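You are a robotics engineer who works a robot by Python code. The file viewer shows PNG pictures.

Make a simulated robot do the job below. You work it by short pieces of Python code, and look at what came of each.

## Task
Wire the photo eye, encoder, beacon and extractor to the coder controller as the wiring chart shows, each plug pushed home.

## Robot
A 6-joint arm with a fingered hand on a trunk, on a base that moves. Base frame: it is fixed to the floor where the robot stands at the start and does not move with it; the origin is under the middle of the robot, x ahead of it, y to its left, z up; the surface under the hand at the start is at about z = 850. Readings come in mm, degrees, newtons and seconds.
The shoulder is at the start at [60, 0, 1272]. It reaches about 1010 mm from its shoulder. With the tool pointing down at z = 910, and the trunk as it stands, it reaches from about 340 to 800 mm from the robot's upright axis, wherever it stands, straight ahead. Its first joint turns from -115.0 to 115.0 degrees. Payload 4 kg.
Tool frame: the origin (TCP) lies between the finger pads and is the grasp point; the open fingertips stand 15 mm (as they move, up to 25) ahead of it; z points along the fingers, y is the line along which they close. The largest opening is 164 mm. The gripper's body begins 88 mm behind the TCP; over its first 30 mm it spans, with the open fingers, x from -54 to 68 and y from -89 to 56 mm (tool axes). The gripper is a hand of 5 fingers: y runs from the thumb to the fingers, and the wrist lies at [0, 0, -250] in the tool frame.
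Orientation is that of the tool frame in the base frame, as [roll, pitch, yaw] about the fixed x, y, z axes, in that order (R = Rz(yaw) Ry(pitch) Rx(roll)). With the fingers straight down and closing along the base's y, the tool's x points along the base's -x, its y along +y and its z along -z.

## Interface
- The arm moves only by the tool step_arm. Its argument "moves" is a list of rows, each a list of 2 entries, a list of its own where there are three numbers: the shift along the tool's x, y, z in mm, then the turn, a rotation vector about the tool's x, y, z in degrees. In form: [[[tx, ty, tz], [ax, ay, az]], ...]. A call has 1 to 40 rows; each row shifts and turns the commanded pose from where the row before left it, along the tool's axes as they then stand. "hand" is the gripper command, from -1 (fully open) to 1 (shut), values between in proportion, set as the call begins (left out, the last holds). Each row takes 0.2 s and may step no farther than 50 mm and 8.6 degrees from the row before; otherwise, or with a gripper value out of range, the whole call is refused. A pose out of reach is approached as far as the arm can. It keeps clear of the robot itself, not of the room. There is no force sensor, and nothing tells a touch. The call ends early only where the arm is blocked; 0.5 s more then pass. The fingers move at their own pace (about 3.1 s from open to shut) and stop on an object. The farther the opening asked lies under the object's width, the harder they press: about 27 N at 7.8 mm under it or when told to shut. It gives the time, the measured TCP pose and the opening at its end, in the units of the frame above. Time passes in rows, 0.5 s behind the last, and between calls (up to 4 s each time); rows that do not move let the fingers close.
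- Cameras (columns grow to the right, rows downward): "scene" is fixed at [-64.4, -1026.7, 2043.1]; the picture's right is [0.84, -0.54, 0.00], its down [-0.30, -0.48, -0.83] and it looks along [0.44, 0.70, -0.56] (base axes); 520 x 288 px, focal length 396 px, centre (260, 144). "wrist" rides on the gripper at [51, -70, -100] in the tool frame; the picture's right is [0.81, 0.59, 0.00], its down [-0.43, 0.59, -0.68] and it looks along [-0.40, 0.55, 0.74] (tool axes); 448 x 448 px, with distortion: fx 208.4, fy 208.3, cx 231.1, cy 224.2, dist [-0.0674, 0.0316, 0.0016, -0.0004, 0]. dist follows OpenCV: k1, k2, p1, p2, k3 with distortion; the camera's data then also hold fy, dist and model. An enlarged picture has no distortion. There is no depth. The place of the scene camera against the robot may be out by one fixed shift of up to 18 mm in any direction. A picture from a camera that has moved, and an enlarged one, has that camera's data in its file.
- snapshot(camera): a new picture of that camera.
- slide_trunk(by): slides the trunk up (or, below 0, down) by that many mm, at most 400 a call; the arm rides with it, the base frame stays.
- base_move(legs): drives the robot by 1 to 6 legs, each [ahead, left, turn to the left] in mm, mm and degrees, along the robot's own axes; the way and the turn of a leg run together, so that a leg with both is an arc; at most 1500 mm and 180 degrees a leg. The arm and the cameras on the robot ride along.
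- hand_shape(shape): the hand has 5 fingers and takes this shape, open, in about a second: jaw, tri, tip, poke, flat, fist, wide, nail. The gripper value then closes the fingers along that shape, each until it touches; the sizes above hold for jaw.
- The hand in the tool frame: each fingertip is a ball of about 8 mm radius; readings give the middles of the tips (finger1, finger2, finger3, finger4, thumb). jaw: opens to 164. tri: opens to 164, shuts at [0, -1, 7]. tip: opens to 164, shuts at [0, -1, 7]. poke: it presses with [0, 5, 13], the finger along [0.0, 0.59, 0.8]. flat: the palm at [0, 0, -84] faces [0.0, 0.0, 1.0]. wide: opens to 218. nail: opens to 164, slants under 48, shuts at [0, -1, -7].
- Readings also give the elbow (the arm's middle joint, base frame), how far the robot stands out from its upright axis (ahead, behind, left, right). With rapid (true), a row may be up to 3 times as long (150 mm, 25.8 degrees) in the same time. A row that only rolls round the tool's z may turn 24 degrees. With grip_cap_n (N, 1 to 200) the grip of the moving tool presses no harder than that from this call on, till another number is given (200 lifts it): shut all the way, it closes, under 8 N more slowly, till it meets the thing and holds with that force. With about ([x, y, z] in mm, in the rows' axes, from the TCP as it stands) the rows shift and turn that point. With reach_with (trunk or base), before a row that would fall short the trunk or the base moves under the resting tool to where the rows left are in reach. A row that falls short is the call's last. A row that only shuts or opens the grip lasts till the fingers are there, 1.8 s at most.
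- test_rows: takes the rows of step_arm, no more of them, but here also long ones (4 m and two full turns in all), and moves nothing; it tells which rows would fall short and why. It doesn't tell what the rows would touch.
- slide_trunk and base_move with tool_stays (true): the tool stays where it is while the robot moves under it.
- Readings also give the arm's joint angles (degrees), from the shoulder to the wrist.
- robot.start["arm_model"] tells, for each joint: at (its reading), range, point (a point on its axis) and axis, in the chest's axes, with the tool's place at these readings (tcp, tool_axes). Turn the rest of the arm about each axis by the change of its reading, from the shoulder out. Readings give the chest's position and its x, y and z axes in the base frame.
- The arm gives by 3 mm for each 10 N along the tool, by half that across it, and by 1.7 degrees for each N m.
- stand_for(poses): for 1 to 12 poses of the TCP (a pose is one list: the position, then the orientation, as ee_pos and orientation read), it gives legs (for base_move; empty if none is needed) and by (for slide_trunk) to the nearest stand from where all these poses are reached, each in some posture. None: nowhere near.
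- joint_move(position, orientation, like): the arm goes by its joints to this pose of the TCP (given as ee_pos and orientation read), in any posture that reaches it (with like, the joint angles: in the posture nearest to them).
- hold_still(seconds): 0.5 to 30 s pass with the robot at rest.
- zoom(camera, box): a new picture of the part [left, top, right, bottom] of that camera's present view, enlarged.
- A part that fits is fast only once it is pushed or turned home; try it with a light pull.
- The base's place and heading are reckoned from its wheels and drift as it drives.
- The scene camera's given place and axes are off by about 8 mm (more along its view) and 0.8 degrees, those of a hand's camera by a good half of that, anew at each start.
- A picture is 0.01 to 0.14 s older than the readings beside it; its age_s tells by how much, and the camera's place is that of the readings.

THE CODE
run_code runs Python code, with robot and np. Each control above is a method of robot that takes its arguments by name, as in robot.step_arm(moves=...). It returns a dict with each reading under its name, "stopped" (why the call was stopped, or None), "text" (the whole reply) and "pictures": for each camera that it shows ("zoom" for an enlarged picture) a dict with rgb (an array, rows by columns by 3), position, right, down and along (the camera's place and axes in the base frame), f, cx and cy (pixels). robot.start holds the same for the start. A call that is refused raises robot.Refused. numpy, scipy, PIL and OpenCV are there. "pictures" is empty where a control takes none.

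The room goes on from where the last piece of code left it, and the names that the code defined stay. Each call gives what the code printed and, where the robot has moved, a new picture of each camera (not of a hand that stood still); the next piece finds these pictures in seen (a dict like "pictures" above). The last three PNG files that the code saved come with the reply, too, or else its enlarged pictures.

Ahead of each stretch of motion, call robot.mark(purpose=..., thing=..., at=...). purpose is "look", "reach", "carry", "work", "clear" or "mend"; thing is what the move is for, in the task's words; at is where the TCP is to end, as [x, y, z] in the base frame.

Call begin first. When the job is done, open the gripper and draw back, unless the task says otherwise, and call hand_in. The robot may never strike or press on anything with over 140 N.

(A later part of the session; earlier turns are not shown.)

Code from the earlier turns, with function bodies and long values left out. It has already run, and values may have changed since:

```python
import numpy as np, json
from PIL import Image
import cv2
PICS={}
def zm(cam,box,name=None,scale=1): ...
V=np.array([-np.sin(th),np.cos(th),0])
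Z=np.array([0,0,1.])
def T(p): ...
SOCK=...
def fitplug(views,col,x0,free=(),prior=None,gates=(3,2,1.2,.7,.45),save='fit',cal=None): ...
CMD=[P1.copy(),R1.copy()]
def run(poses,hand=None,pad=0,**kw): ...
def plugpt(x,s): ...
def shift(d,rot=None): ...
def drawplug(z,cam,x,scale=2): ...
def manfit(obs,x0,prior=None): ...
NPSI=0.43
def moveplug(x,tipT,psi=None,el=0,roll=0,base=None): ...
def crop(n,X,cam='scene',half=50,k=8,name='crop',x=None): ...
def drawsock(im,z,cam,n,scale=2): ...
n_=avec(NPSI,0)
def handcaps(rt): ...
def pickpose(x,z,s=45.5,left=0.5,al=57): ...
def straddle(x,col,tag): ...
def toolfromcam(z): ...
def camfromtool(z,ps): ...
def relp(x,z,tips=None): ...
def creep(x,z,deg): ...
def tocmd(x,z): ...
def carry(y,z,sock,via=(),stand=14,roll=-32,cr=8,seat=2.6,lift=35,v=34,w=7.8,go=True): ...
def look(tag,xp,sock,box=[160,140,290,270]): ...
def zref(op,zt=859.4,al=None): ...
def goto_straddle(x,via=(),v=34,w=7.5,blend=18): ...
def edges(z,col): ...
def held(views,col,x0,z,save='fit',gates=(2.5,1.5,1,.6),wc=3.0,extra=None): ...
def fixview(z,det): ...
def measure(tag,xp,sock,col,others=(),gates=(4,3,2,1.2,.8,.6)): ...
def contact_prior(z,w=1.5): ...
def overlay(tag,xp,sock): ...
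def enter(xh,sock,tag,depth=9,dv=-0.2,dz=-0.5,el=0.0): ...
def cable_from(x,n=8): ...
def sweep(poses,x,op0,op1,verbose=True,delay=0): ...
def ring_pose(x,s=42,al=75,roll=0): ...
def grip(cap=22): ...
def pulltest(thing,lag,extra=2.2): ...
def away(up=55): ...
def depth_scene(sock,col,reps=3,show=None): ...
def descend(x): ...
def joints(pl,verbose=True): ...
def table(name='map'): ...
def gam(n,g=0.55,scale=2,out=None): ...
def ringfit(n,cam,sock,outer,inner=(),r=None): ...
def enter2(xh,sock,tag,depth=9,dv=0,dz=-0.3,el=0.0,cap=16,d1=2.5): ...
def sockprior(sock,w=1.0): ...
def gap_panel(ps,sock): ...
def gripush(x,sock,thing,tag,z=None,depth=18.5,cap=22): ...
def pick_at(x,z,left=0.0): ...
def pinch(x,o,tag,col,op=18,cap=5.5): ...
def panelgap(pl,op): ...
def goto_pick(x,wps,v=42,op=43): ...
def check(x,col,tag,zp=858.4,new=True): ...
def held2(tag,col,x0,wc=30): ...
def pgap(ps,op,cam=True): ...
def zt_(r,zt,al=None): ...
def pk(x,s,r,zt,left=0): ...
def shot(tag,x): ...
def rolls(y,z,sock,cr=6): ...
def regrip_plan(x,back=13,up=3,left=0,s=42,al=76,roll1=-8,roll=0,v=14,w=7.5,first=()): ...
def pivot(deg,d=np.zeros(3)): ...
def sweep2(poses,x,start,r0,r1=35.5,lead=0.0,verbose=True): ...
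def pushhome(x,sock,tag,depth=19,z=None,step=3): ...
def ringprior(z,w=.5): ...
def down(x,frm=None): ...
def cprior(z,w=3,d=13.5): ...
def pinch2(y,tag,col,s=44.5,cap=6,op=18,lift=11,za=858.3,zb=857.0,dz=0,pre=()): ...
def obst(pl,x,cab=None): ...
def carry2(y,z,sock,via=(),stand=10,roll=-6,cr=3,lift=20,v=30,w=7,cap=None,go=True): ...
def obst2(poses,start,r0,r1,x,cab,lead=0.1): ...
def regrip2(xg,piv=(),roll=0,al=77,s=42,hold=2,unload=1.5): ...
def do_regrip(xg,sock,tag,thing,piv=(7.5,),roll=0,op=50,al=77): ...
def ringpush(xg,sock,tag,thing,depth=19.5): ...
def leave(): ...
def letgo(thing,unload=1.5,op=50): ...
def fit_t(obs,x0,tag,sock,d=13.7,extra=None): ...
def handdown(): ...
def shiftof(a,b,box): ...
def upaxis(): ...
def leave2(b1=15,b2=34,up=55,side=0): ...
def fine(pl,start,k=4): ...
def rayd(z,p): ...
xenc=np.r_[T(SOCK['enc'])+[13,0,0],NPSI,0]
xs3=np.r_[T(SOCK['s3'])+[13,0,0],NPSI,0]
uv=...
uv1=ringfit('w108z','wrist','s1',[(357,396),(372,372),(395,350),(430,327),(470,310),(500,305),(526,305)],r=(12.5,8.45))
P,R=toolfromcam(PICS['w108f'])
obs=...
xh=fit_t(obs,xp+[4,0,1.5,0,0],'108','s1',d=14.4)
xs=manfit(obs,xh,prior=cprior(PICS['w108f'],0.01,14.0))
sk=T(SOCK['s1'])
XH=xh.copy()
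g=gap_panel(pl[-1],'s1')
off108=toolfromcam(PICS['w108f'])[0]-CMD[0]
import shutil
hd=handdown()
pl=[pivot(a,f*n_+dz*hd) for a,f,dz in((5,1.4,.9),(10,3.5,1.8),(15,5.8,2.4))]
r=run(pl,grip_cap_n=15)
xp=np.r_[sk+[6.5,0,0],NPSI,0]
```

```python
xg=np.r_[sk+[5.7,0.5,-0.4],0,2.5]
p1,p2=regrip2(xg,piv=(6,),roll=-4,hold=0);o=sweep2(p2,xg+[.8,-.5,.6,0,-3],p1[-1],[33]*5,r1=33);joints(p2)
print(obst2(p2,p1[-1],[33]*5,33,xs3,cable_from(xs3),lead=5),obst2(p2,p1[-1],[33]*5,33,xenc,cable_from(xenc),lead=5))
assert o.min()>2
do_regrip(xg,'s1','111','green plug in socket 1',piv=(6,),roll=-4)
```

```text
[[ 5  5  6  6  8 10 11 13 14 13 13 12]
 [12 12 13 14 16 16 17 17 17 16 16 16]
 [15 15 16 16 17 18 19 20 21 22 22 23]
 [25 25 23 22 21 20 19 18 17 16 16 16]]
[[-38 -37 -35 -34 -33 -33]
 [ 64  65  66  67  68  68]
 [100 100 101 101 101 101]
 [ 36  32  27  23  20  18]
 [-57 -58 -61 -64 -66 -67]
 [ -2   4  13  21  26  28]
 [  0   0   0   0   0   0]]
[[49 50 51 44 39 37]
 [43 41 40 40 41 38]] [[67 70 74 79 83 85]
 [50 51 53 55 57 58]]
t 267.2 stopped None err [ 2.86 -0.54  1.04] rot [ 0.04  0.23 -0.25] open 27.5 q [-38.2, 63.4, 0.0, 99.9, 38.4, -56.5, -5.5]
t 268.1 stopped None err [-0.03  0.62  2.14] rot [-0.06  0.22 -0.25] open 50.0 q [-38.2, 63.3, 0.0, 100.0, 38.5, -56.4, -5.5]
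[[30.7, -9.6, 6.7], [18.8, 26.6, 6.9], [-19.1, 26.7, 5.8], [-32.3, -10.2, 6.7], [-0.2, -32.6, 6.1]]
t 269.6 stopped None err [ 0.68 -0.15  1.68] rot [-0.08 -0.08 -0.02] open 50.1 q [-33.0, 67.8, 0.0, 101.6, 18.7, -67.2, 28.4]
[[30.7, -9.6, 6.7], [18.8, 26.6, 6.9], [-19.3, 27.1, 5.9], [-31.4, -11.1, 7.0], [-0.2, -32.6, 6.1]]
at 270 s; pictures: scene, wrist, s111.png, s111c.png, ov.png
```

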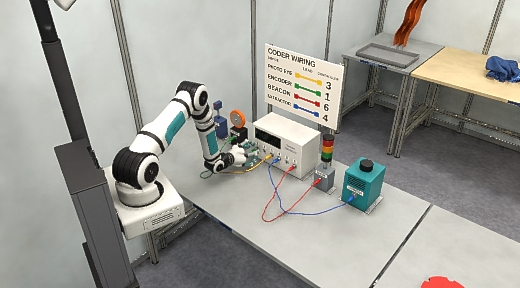

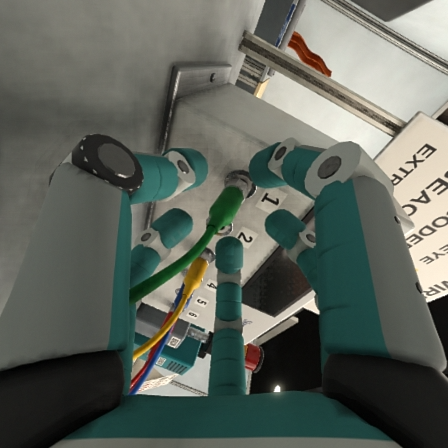

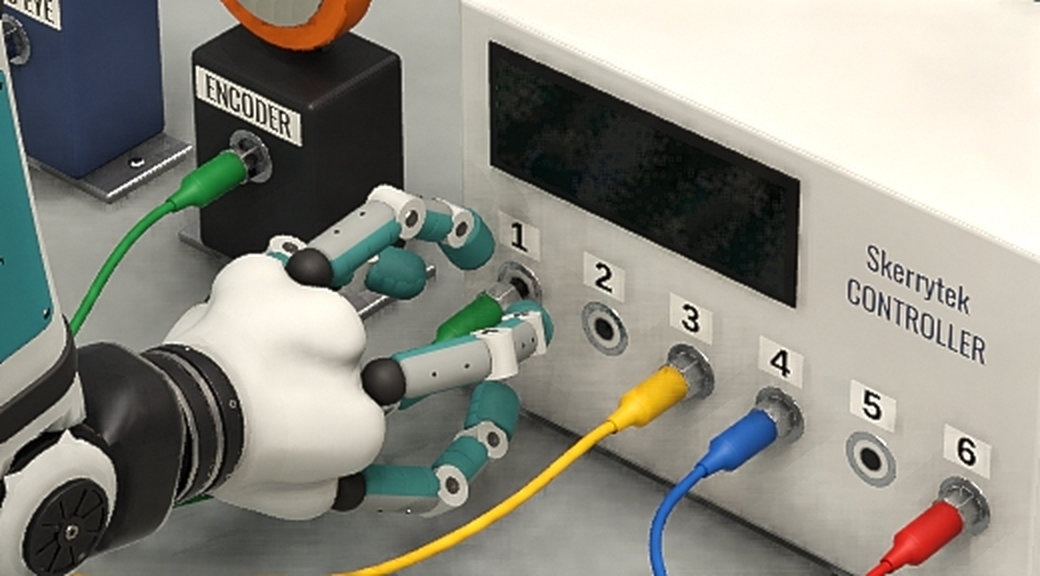

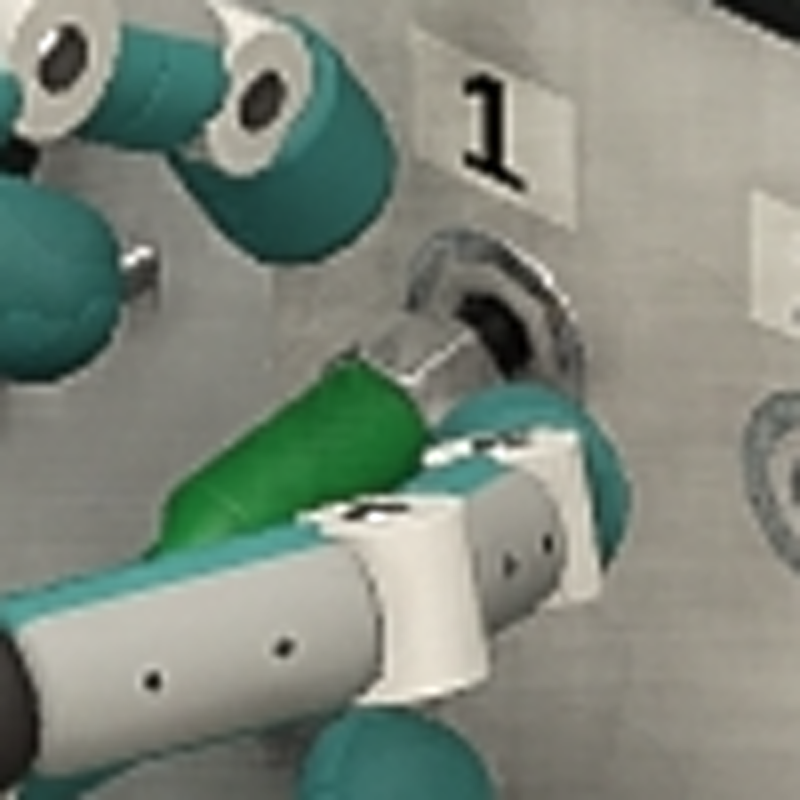

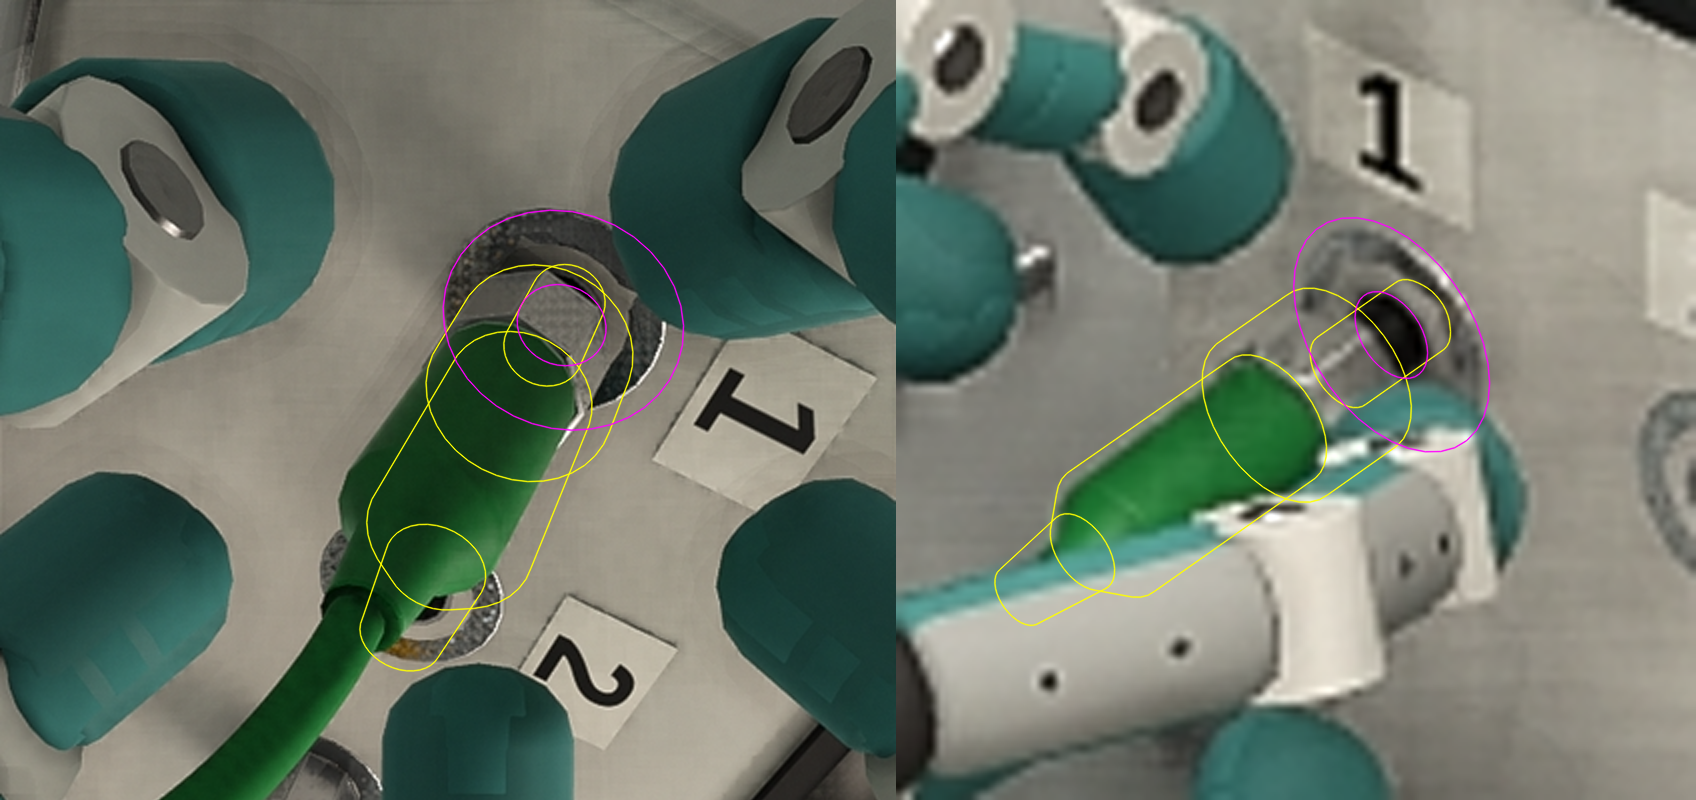

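```python
uv=ringfit('w111','wrist','s1',[(446,300),(455,258),(485,226),(520,210),(555,208),(595,220),(665,335),(655,370),(625,397)],r=(12.5,8.45))
PICS['w111f']=fixview(PICS['w111'],{'s1':(PICS['w111'],uv)})
P,R=toolfromcam(PICS['w111f']);print('actual-cmd',T(P-CMD[0]))
xq,_=fitplug([(PICS['w111f'],'wrist')],'g',np.r_[sk+[5.5,0,0.3],-2,4],prior=lambda y:[(plugpt(y,3)@V-sk[1])*40,(plugpt(y,3)[2]-sk[2])*10],gates=(4,3,2,1,.6),save=None);print((xq-np.r_[sk,0,0]).round(2));o=relp(xq,PICS['w111f']);print(o.mean(0))
overlay('111',xq,'s1')
```

```text
w111 ring off [ 0.7 -1.2] r [12.5  8.5] rms 0.13
view fix [-0.46 -0.3   0.81] [-0.02 -0.1  -0.04] res 0.283338959691107
actual-cmd [ 0.22 -0.29  1.02]
plug [861.61 111.34 920.12   3.99   5.01] {} n [(562, 69)] med 1.12
[ 6.56  1.39 -0.07  3.99  5.01]
f1(37.6,32.7,9.9) f2(32.5,3.2,33.6) f3(42.4,-28.9,15.6) f4(52.3,-18.6,-21.9) th(50.4,19.2,-23.8)
[43.02  1.52  2.67]
at 270 s; pictures: ov.png
```

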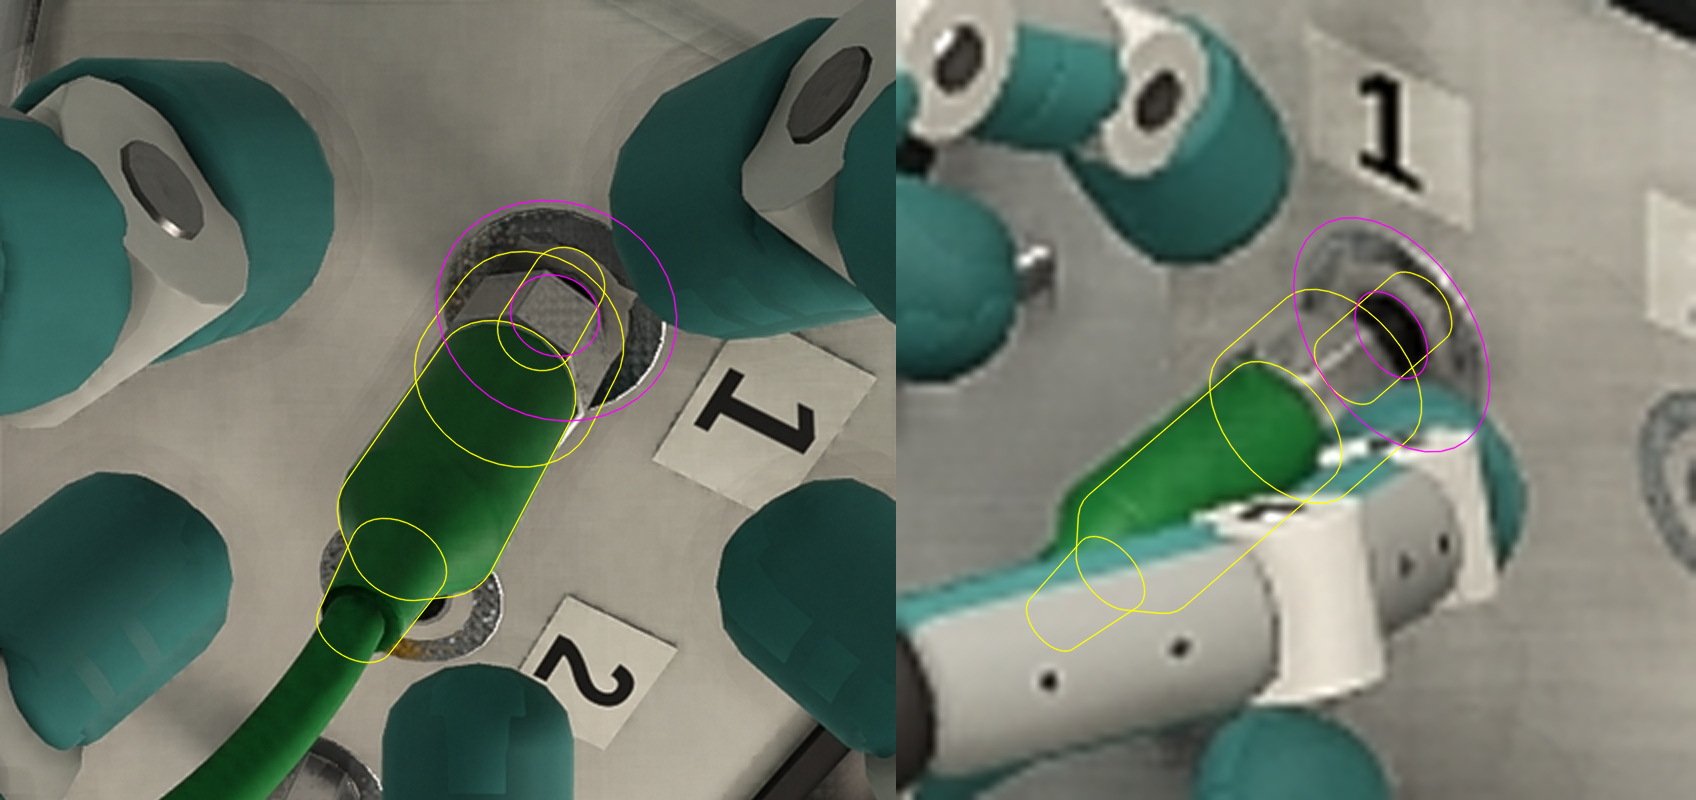

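```python
obs=[('w111f','wrist',{'body':[(440,352),(400,405),(360,458),(341,495),(550,455),(515,520),(490,575)],'front':[(470,325),(500,319),(540,335),(565,365),(575,405)],'tail':[(335,570)],'rear':[(340,591),(365,587),(390,603),(399,628)]}),
     ('s111c','scene',{'body':[(335,375),(260,430),(190,482),(165,510)],'front':[(365,362),(400,385),(424,425)]})]
xq=manfit(obs,np.r_[sk+[5.5,0,0.3],-1,4],prior=lambda y:[(plugpt(y,3)@V-sk[1])*3,(plugpt(y,3)[2]-sk[2])*3]);print((xq-np.r_[sk,0,0]).round(2));o=relp(xq,PICS['w111f']);print(o.mean(0))
overlay('111',xq,'s1')
```

```text
plug [860.92 110.22 920.17   0.86   5.13] rms 1.12 sd [0.29 0.22 0.18 0.32 0.24]
[ 5.88  0.27 -0.01  0.86  5.13]
f1(38.6,31.6,10.0) f2(31.8,2.4,33.5) f3(40.0,-30.1,15.4) f4(50.6,-20.2,-22.0) th(50.7,17.6,-23.8)
[42.34  0.27  2.65]
at 270 s; pictures: ov.png
```

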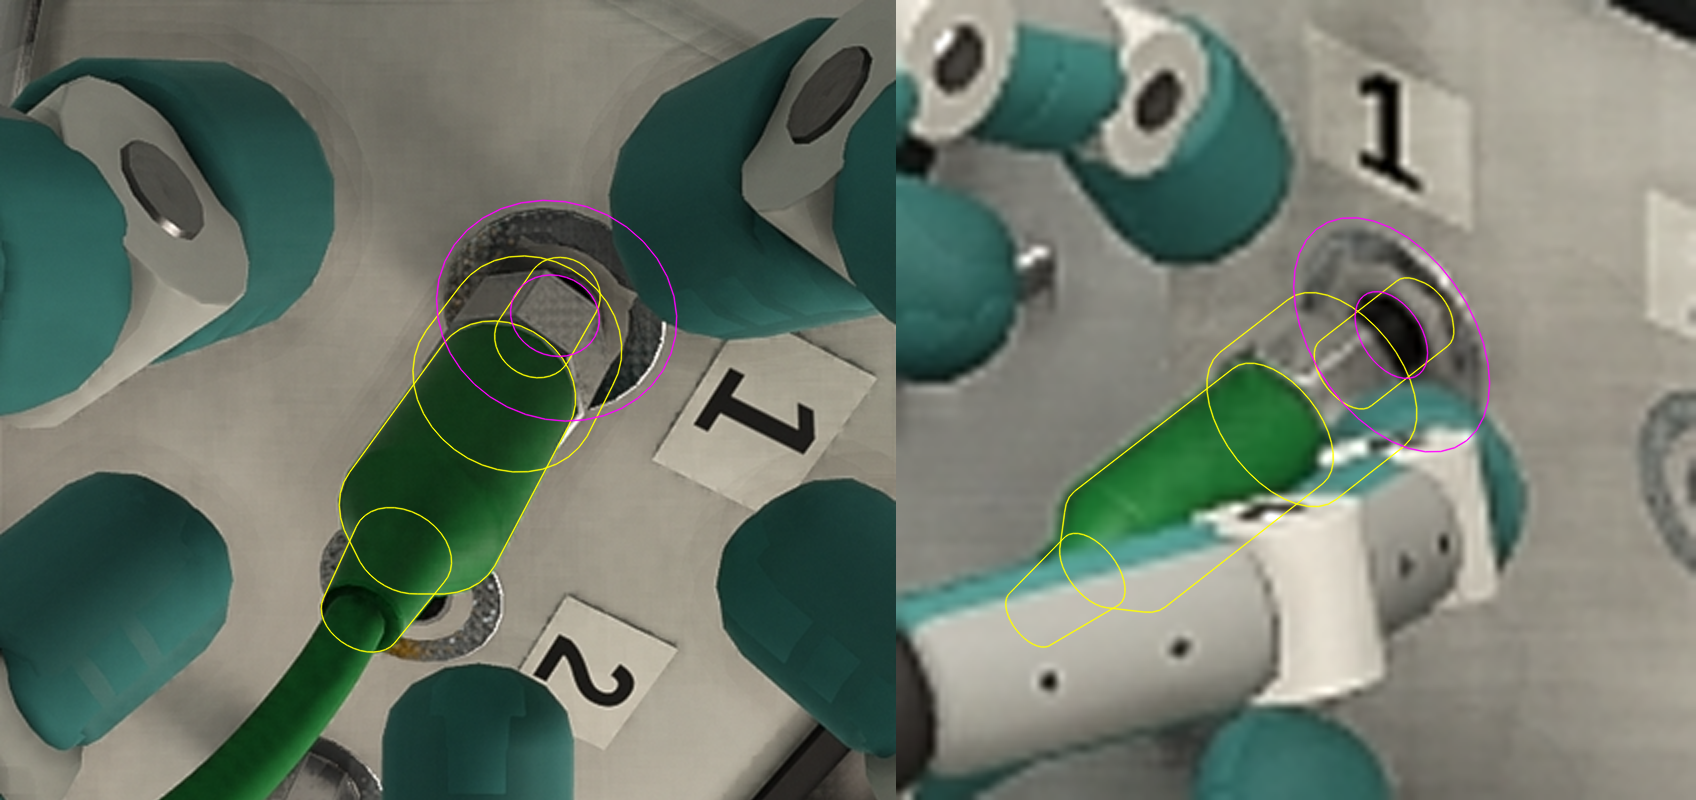

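```python
P0,_=toolfromcam(PICS['w111']);b0=T(P0-CMD[0]);print('bias',b0)
xg=np.r_[sk+[5.9,0.1,0.1],0.5,1.7]
r=ringpush(xg,'s1','112','green plug in socket 1',depth=22)
P,R=toolfromcam(PICS['w112']);print('moved',T(P-P0),'lag',T(P-CMD[0])-b0)
```

```text
bias [ 0.75  0.07 -0.02]
271.3 16.1 [[13.9, -4.5, 8.1], [8.2, 10.4, 7.3], [-8.4, 10.5, 8.9], [-16.4, -6.0, 7.1], [0.4, -19.9, 7.2]]
finger gap at the end [10.2  8.  10.3 15.  15.5]
t 272.8 stopped None err [-5.96 -0.18  2.42] rot [ 0.12 -0.18  0.18] open 16.2 q [-32.5, 67.3, 0.0, 100.2, 18.5, -63.6, 27.9]
[[11.4, -4.6, 6.1], [5.8, 7.6, 5.2], [-5.6, 9.1, 5.6], [-13.3, -4.4, 5.7], [-0.2, -15.8, 4.7]]
moved [ 7.3  -0.81  2.19] lag [-8.8  -0.77  0.83]
at 273 s; pictures: scene, wrist, s112.png, s112c.png, ov.png
```

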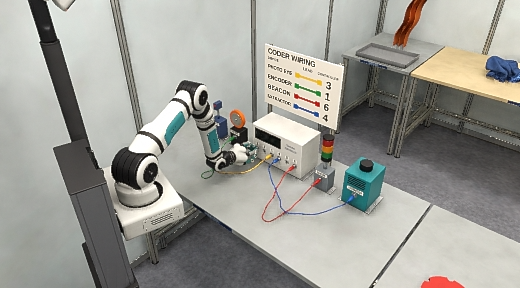

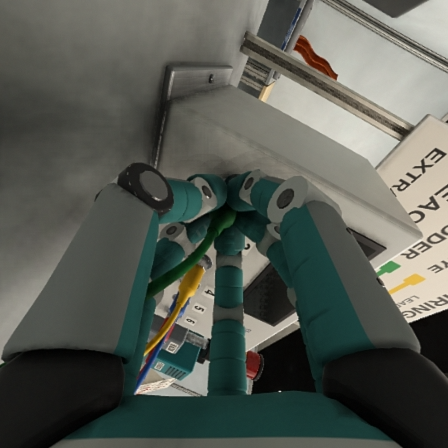

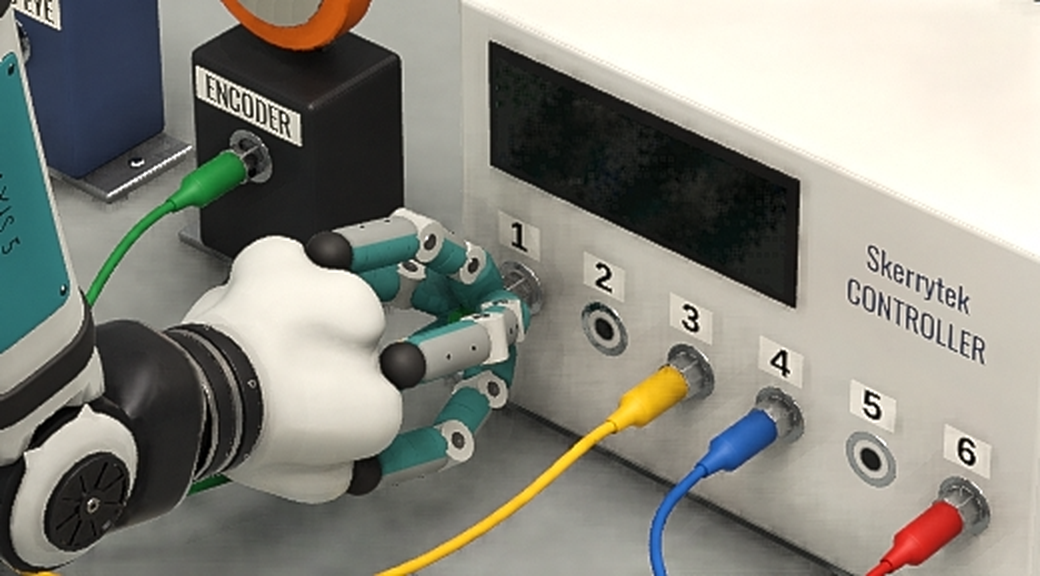

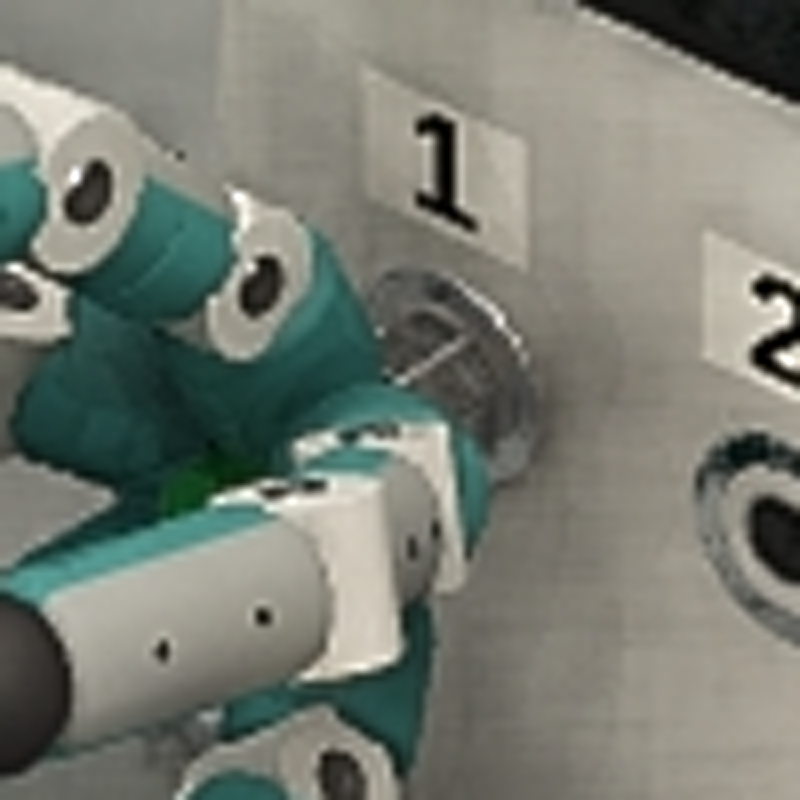

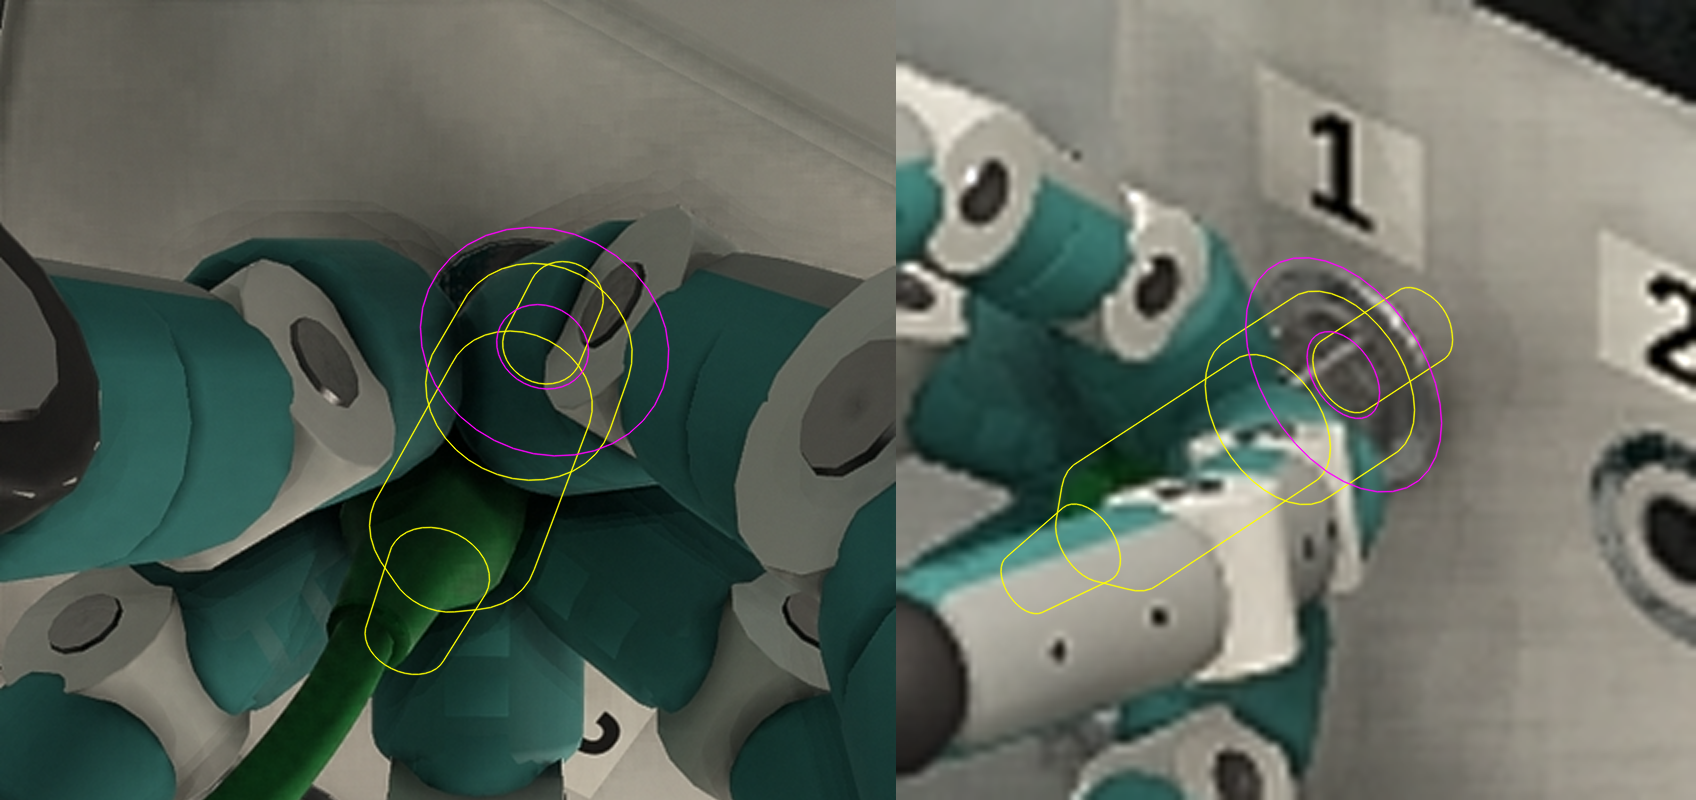

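```python
xp=np.r_[sk+[13,0,0],NPSI,0]
o=relp(xp,PICS['w112']);print(o.mean(0))
uv=ringfit('w112','wrist','s1',[(440,285),(452,262),(475,248),(505,240),(535,238),(555,242)],r=(12.5,8.45))
PICS['w112f']=fixview(PICS['w112'],{'s1':(PICS['w112'],uv)})
o=relp(xp,PICS['w112f']);print(o.mean(0))
ims=[]
for n,s_ in(('s112','s1'),('s103','enc'),('s112','s3'),('s112','s4')):
    q=crop(n,SOCK[s_]-3*n_,half=18,k=22,name='tmpc');ims.append(cv2.resize((255*(q['rgb']/255.)**.75).astype(np.uint8),(600,600),interpolation=cv2.INTER_CUBIC))
Image.fromarray(np.vstack([np.hstack(ims[:2]),np.hstack(ims[2:])])).save('cmp.png')
z=zm('wrist',[190,160,265,250],'w112z',2);gam('w112z',.6)
```

```text
f1(41.3,12.2,2.0) f2(40.6,1.0,9.4) f3(41.6,-9.5,4.7) f4(45.5,-8.8,-10.3) th(46.7,8.3,-12.8)
[43.13  0.62 -1.4 ]
w112 ring off [-0.43 -0.51] r [12.49  8.5 ] rms 0.17
view fix [ 2.11 -0.38  0.29] [-0.02 -0.07 -0.11] res 0.4963047720050101
f1(39.3,11.6,2.5) f2(38.6,0.4,9.9) f3(39.7,-10.1,5.2) f4(43.5,-9.4,-9.9) th(44.7,7.7,-12.3)
[41.19  0.02 -0.93]
at 273 s; pictures: cmp.png, w112z.png, w112zg.png
```

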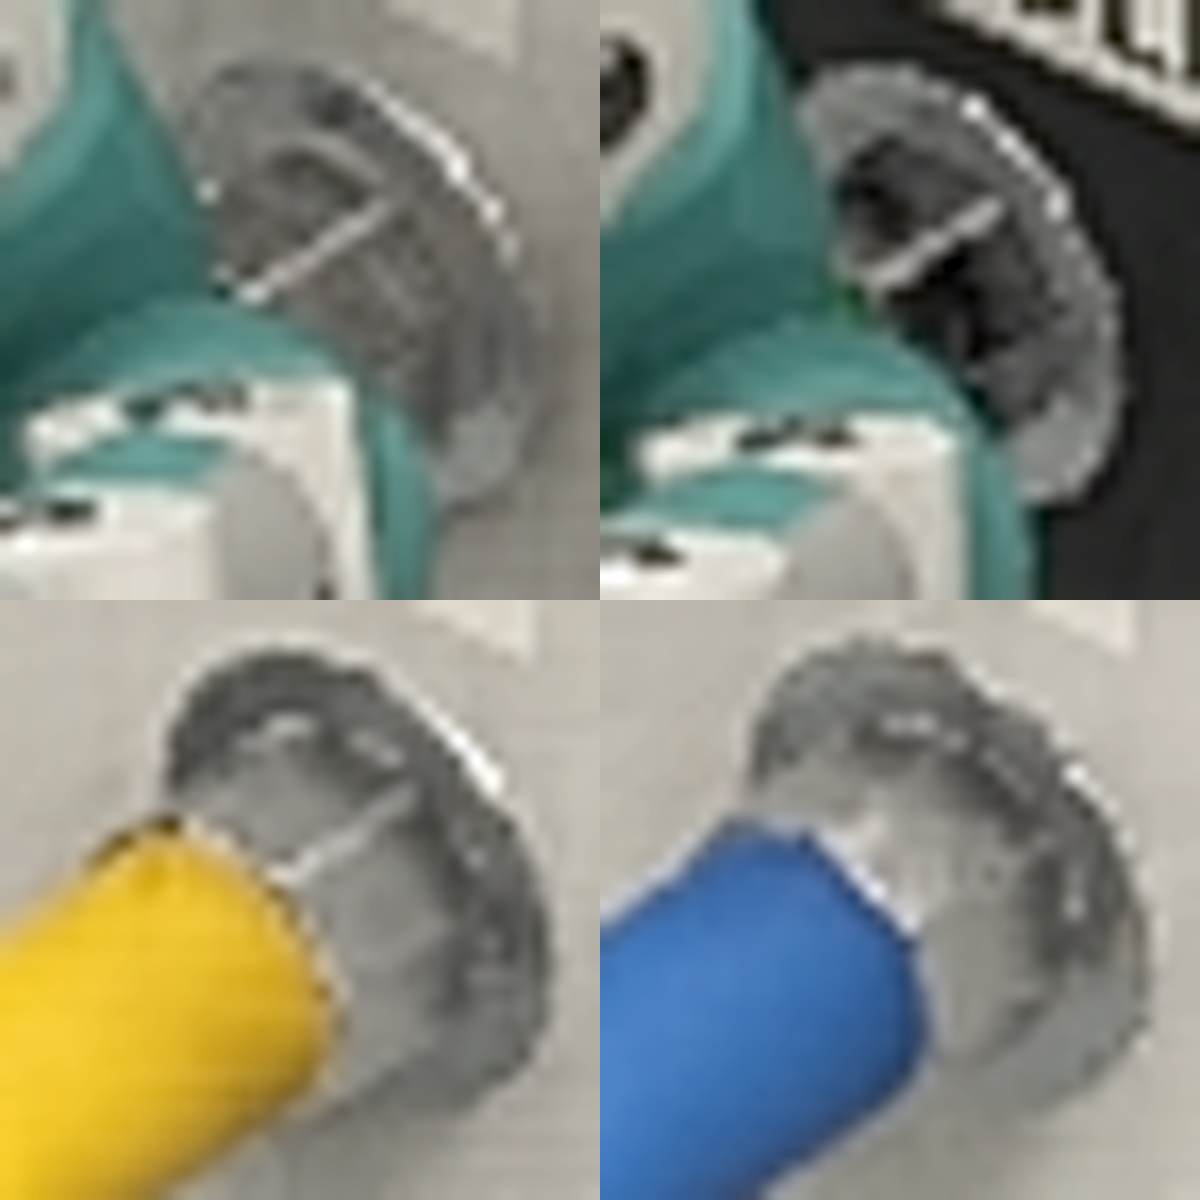

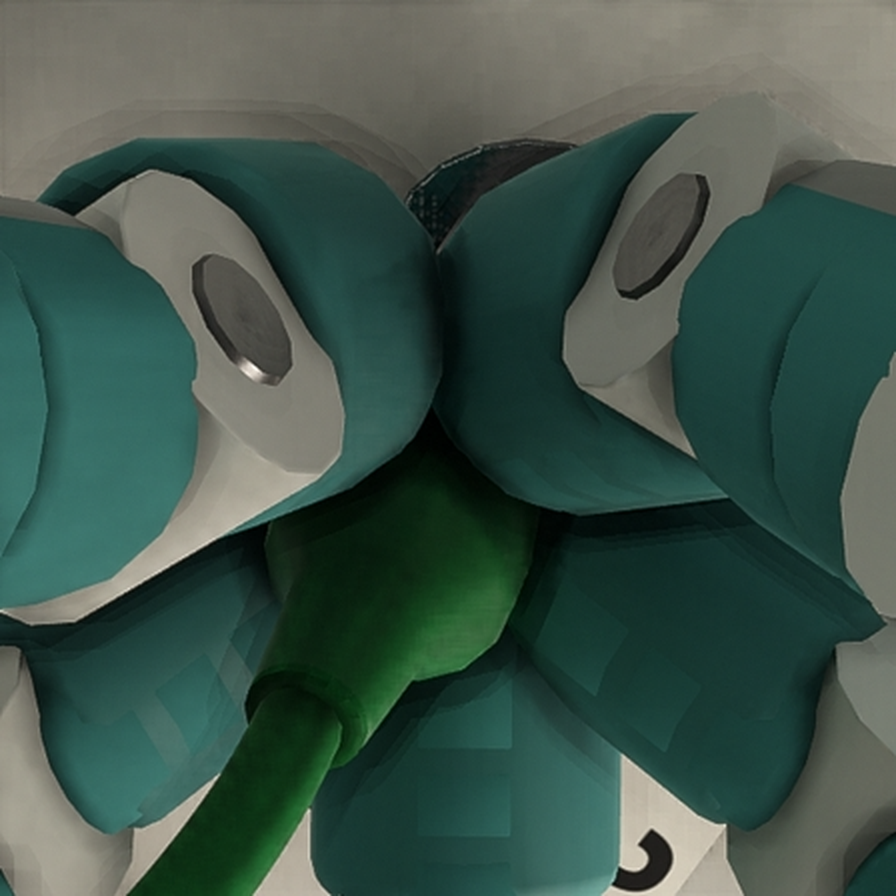

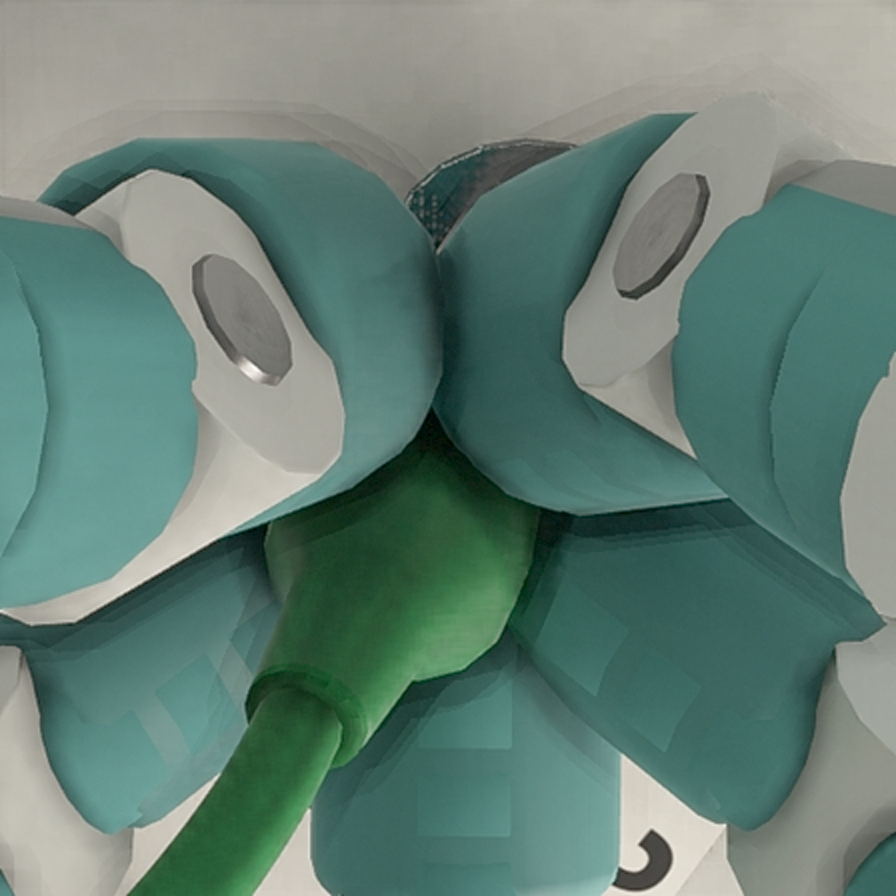

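```python
zq=dict(PICS['w112z'])
for k in('position','right','down','along'): zq[k]=PICS['w112f'][k]
PICS['w112zf']=zq
obs=[('w112zf','wrist',{'body':[(266,540),(272,580),(535,520),(525,580),(495,645),(460,672),(420,680)],'tail':[(275,620),(255,675),(400,700),(370,740)],'rear':[(247,700),(265,675),(300,668),(340,688),(364,725),(352,760)]})]
for w in (3,):
    xq=manfit(obs,xp,prior=lambda y:[(plugpt(y,8)@V-sk[1])*5,(plugpt(y,8)[2]-sk[2])*5]);print((xq-np.r_[sk,0,0]).round(2));o=relp(xq,PICS['w112f']);print(o.mean(0))
Image.fromarray(drawsock(drawplug(zq,'wrist',xq),zq,'wrist','s1')).save('ov.png')
```

```text
plug [867.49 109.92 920.18  -0.04   2.23] rms 1.98 sd [0.42 0.21 0.29 0.42 0.29]
[12.44 -0.03 -0.01 -0.04  2.23]
f1(38.7,11.3,4.0) f2(37.7,0.1,11.4) f3(38.9,-10.4,6.7) f4(43.2,-9.8,-8.2) th(44.7,7.4,-10.6)
[40.64 -0.29  0.66]
at 273 s; pictures: ov.png
```

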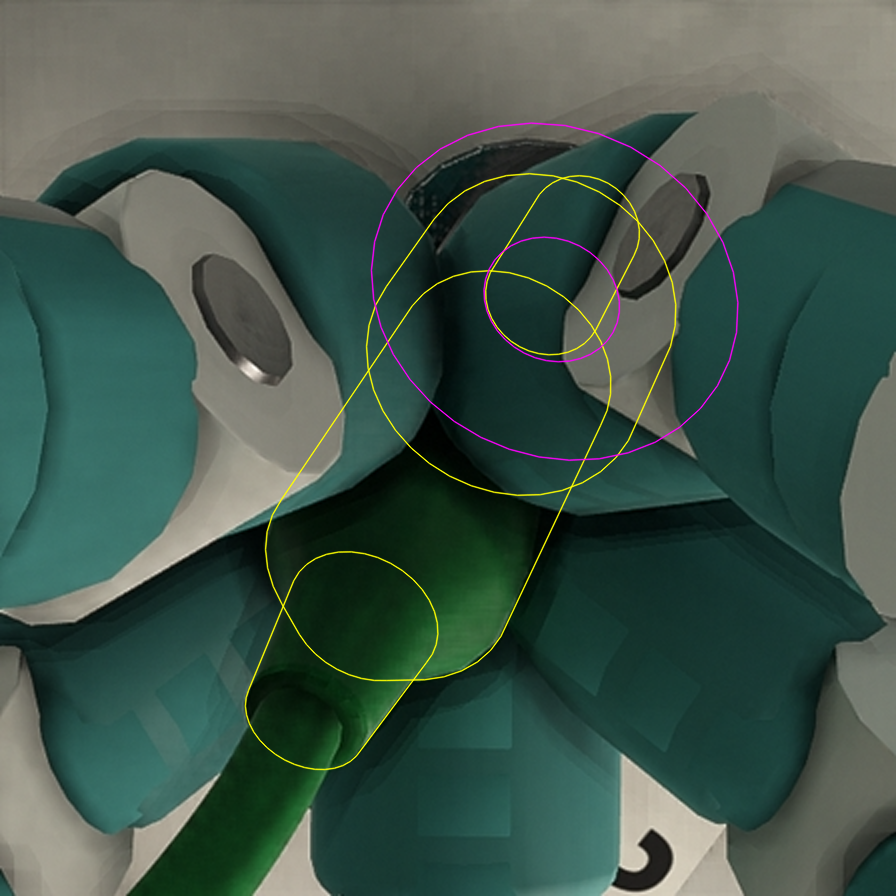

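```python
robot.mark(purpose='work',thing='green plug in socket 1, push home',at=(CMD[0]+1*n_+1.3*Z).tolist())
r=run([shift(0.4*n_+1.3*Z),shift(1.0*n_+1.3*Z)]);print(r['fingertips'])
look('113',xp,'s1');P1,R=toolfromcam(PICS['w113']);print('moved',T(P1-P),'lag',T(P1-CMD[0])-b0)
ims=[]
for n,s_ in(('s112','s1'),('s113','s1'),('s113','s3'),('s113','enc')):
    q=crop(n,SOCK[s_]-3*n_,half=18,k=22,name='tmpc');ims.append(cv2.resize((255*(q['rgb']/255.)**.75).astype(np.uint8),(600,600),interpolation=cv2.INTER_CUBIC))
Image.fromarray(np.vstack([np.hstack(ims[:2]),np.hstack(ims[2:])])).save('cmp.png')
p,q='s112c','s113c'
print('finger',shiftof(PICS[p]['rgb'],PICS[q]['rgb'],(200,200,320,360)),'nut',shiftof(PICS[p]['rgb'],PICS[q]['rgb'],(390,330,470,385)))
```

```text
t 273.4 stopped None err [-6.74 -0.15  1.32] rot [ 0.11 -0.1   0.13] open 16.2 q [-32.5, 67.2, 0.0, 100.2, 18.5, -63.5, 27.9]
[[10.9, -5.2, 5.6], [5.8, 7.6, 5.2], [-5.6, 9.1, 5.6], [-13.3, -4.4, 5.7], [-0.2, -15.8, 4.7]]
moved [0.11 0.05 0.17] lag [-9.68 -0.74 -0.29]
finger [ 4.88 -4.38] nut [ 9.12 -6.88]
at 273 s; pictures: scene, wrist, s113c.png, tmpc.png, cmp.png
```

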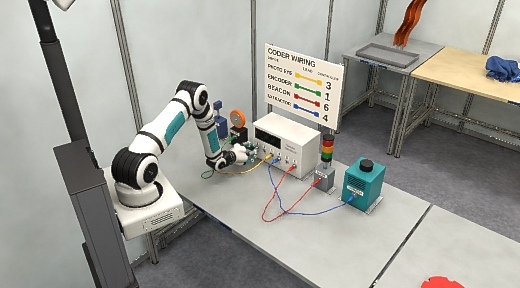

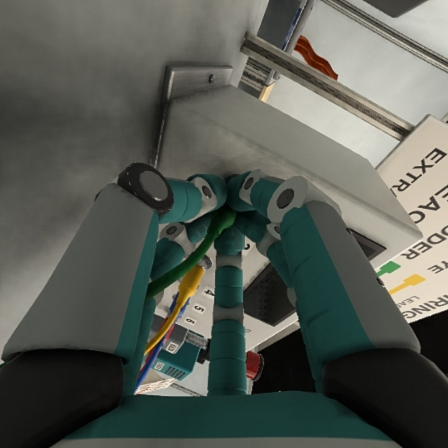

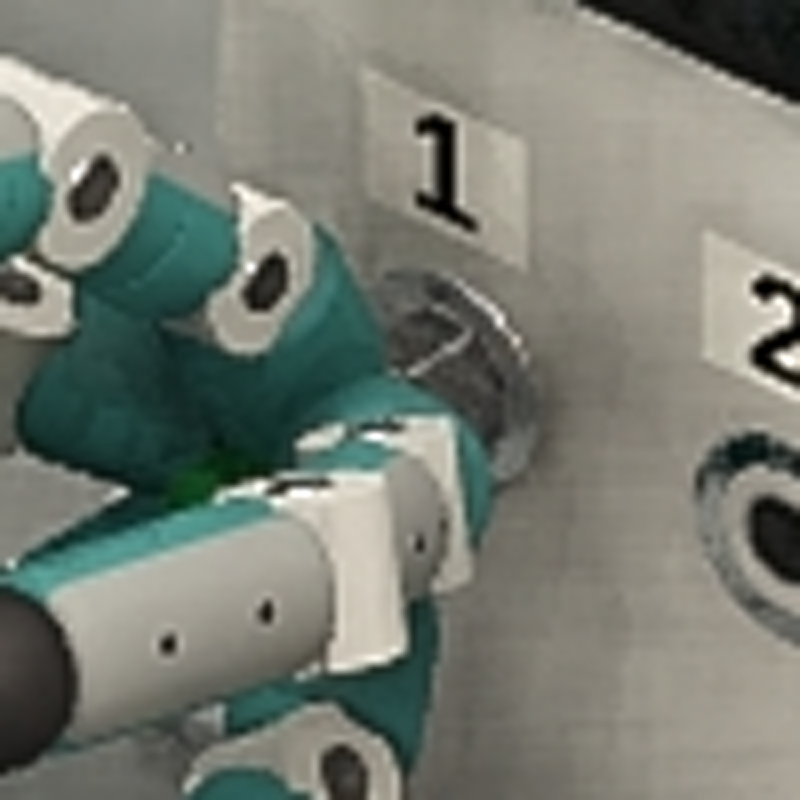

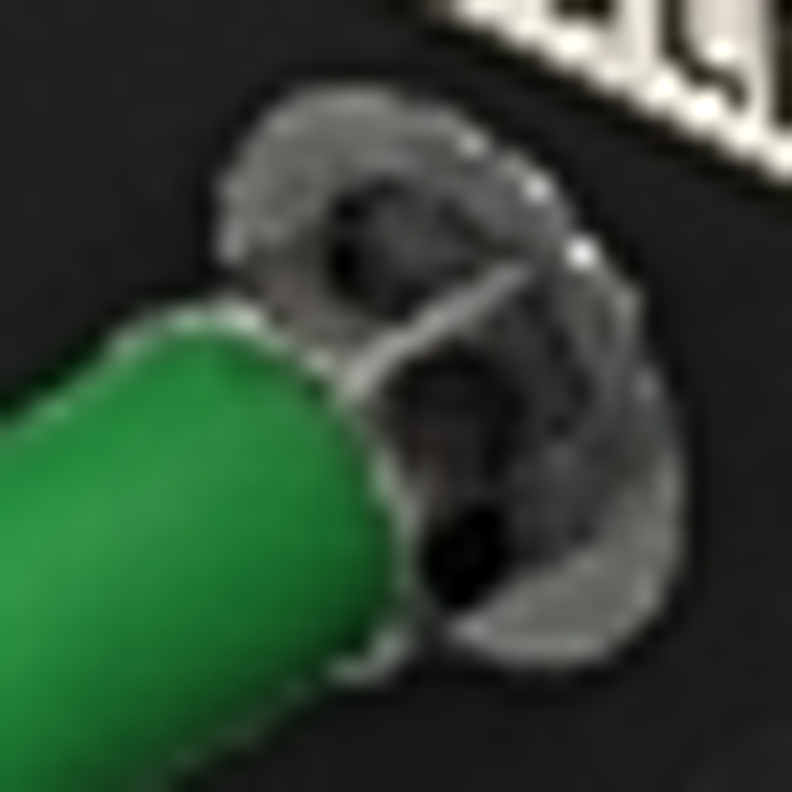

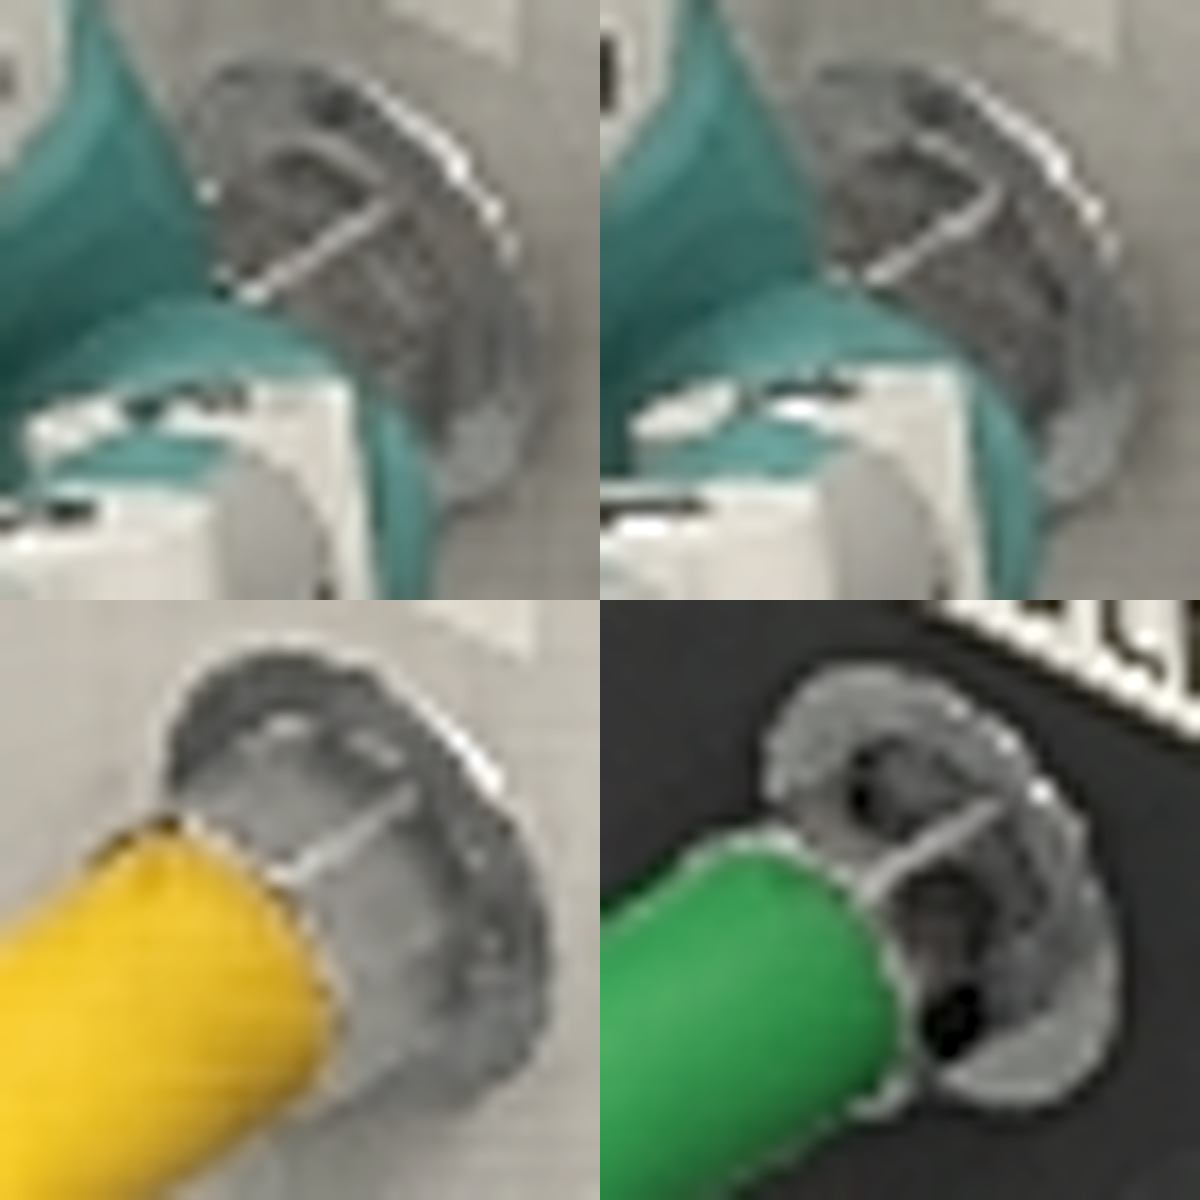

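```python
r=run([shift(1.2*n_)]);print(r['fingertips'])
look('114',xp,'s1');P2,R=toolfromcam(PICS['w114']);print('moved',T(P2-P1),'lag',T(P2-CMD[0])-b0)
p,q='s113c','s114c'
print('finger',shiftof(PICS[p]['rgb'],PICS[q]['rgb'],(200,200,320,360)),'nut',shiftof(PICS[p]['rgb'],PICS[q]['rgb'],(390,330,470,385)))
ims=[]
for n,s_ in(('s113','s1'),('s114','s1')):
    q=crop(n,SOCK[s_]-3*n_,half=18,k=22,name='tmpc');ims.append(cv2.resize((255*(q['rgb']/255.)**.75).astype(np.uint8),(600,600),interpolation=cv2.INTER_CUBIC))
Image.fromarray(np.hstack(ims[:2])).save('cmp.png')
```

```text
t 274.1 stopped None err [-7.91 -0.06  1.52] rot [ 0.   -0.02 -0.02] open 16.5 q [-32.6, 67.2, 0.0, 100.1, 18.7, -63.3, 27.8]
[[10.9, -5.2, 5.6], [5.8, 7.6, 5.2], [-5.6, 9.1, 5.6], [-13.3, -4.4, 5.7], [-0.2, -15.8, 4.7]]
moved [1.9  0.36 0.58] lag [-8.98 -0.38  0.28]
finger [ 0.38 -2.88] nut [ 1.12 -2.62]
at 274 s; pictures: scene, wrist, s114c.png, tmpc.png, cmp.png
```

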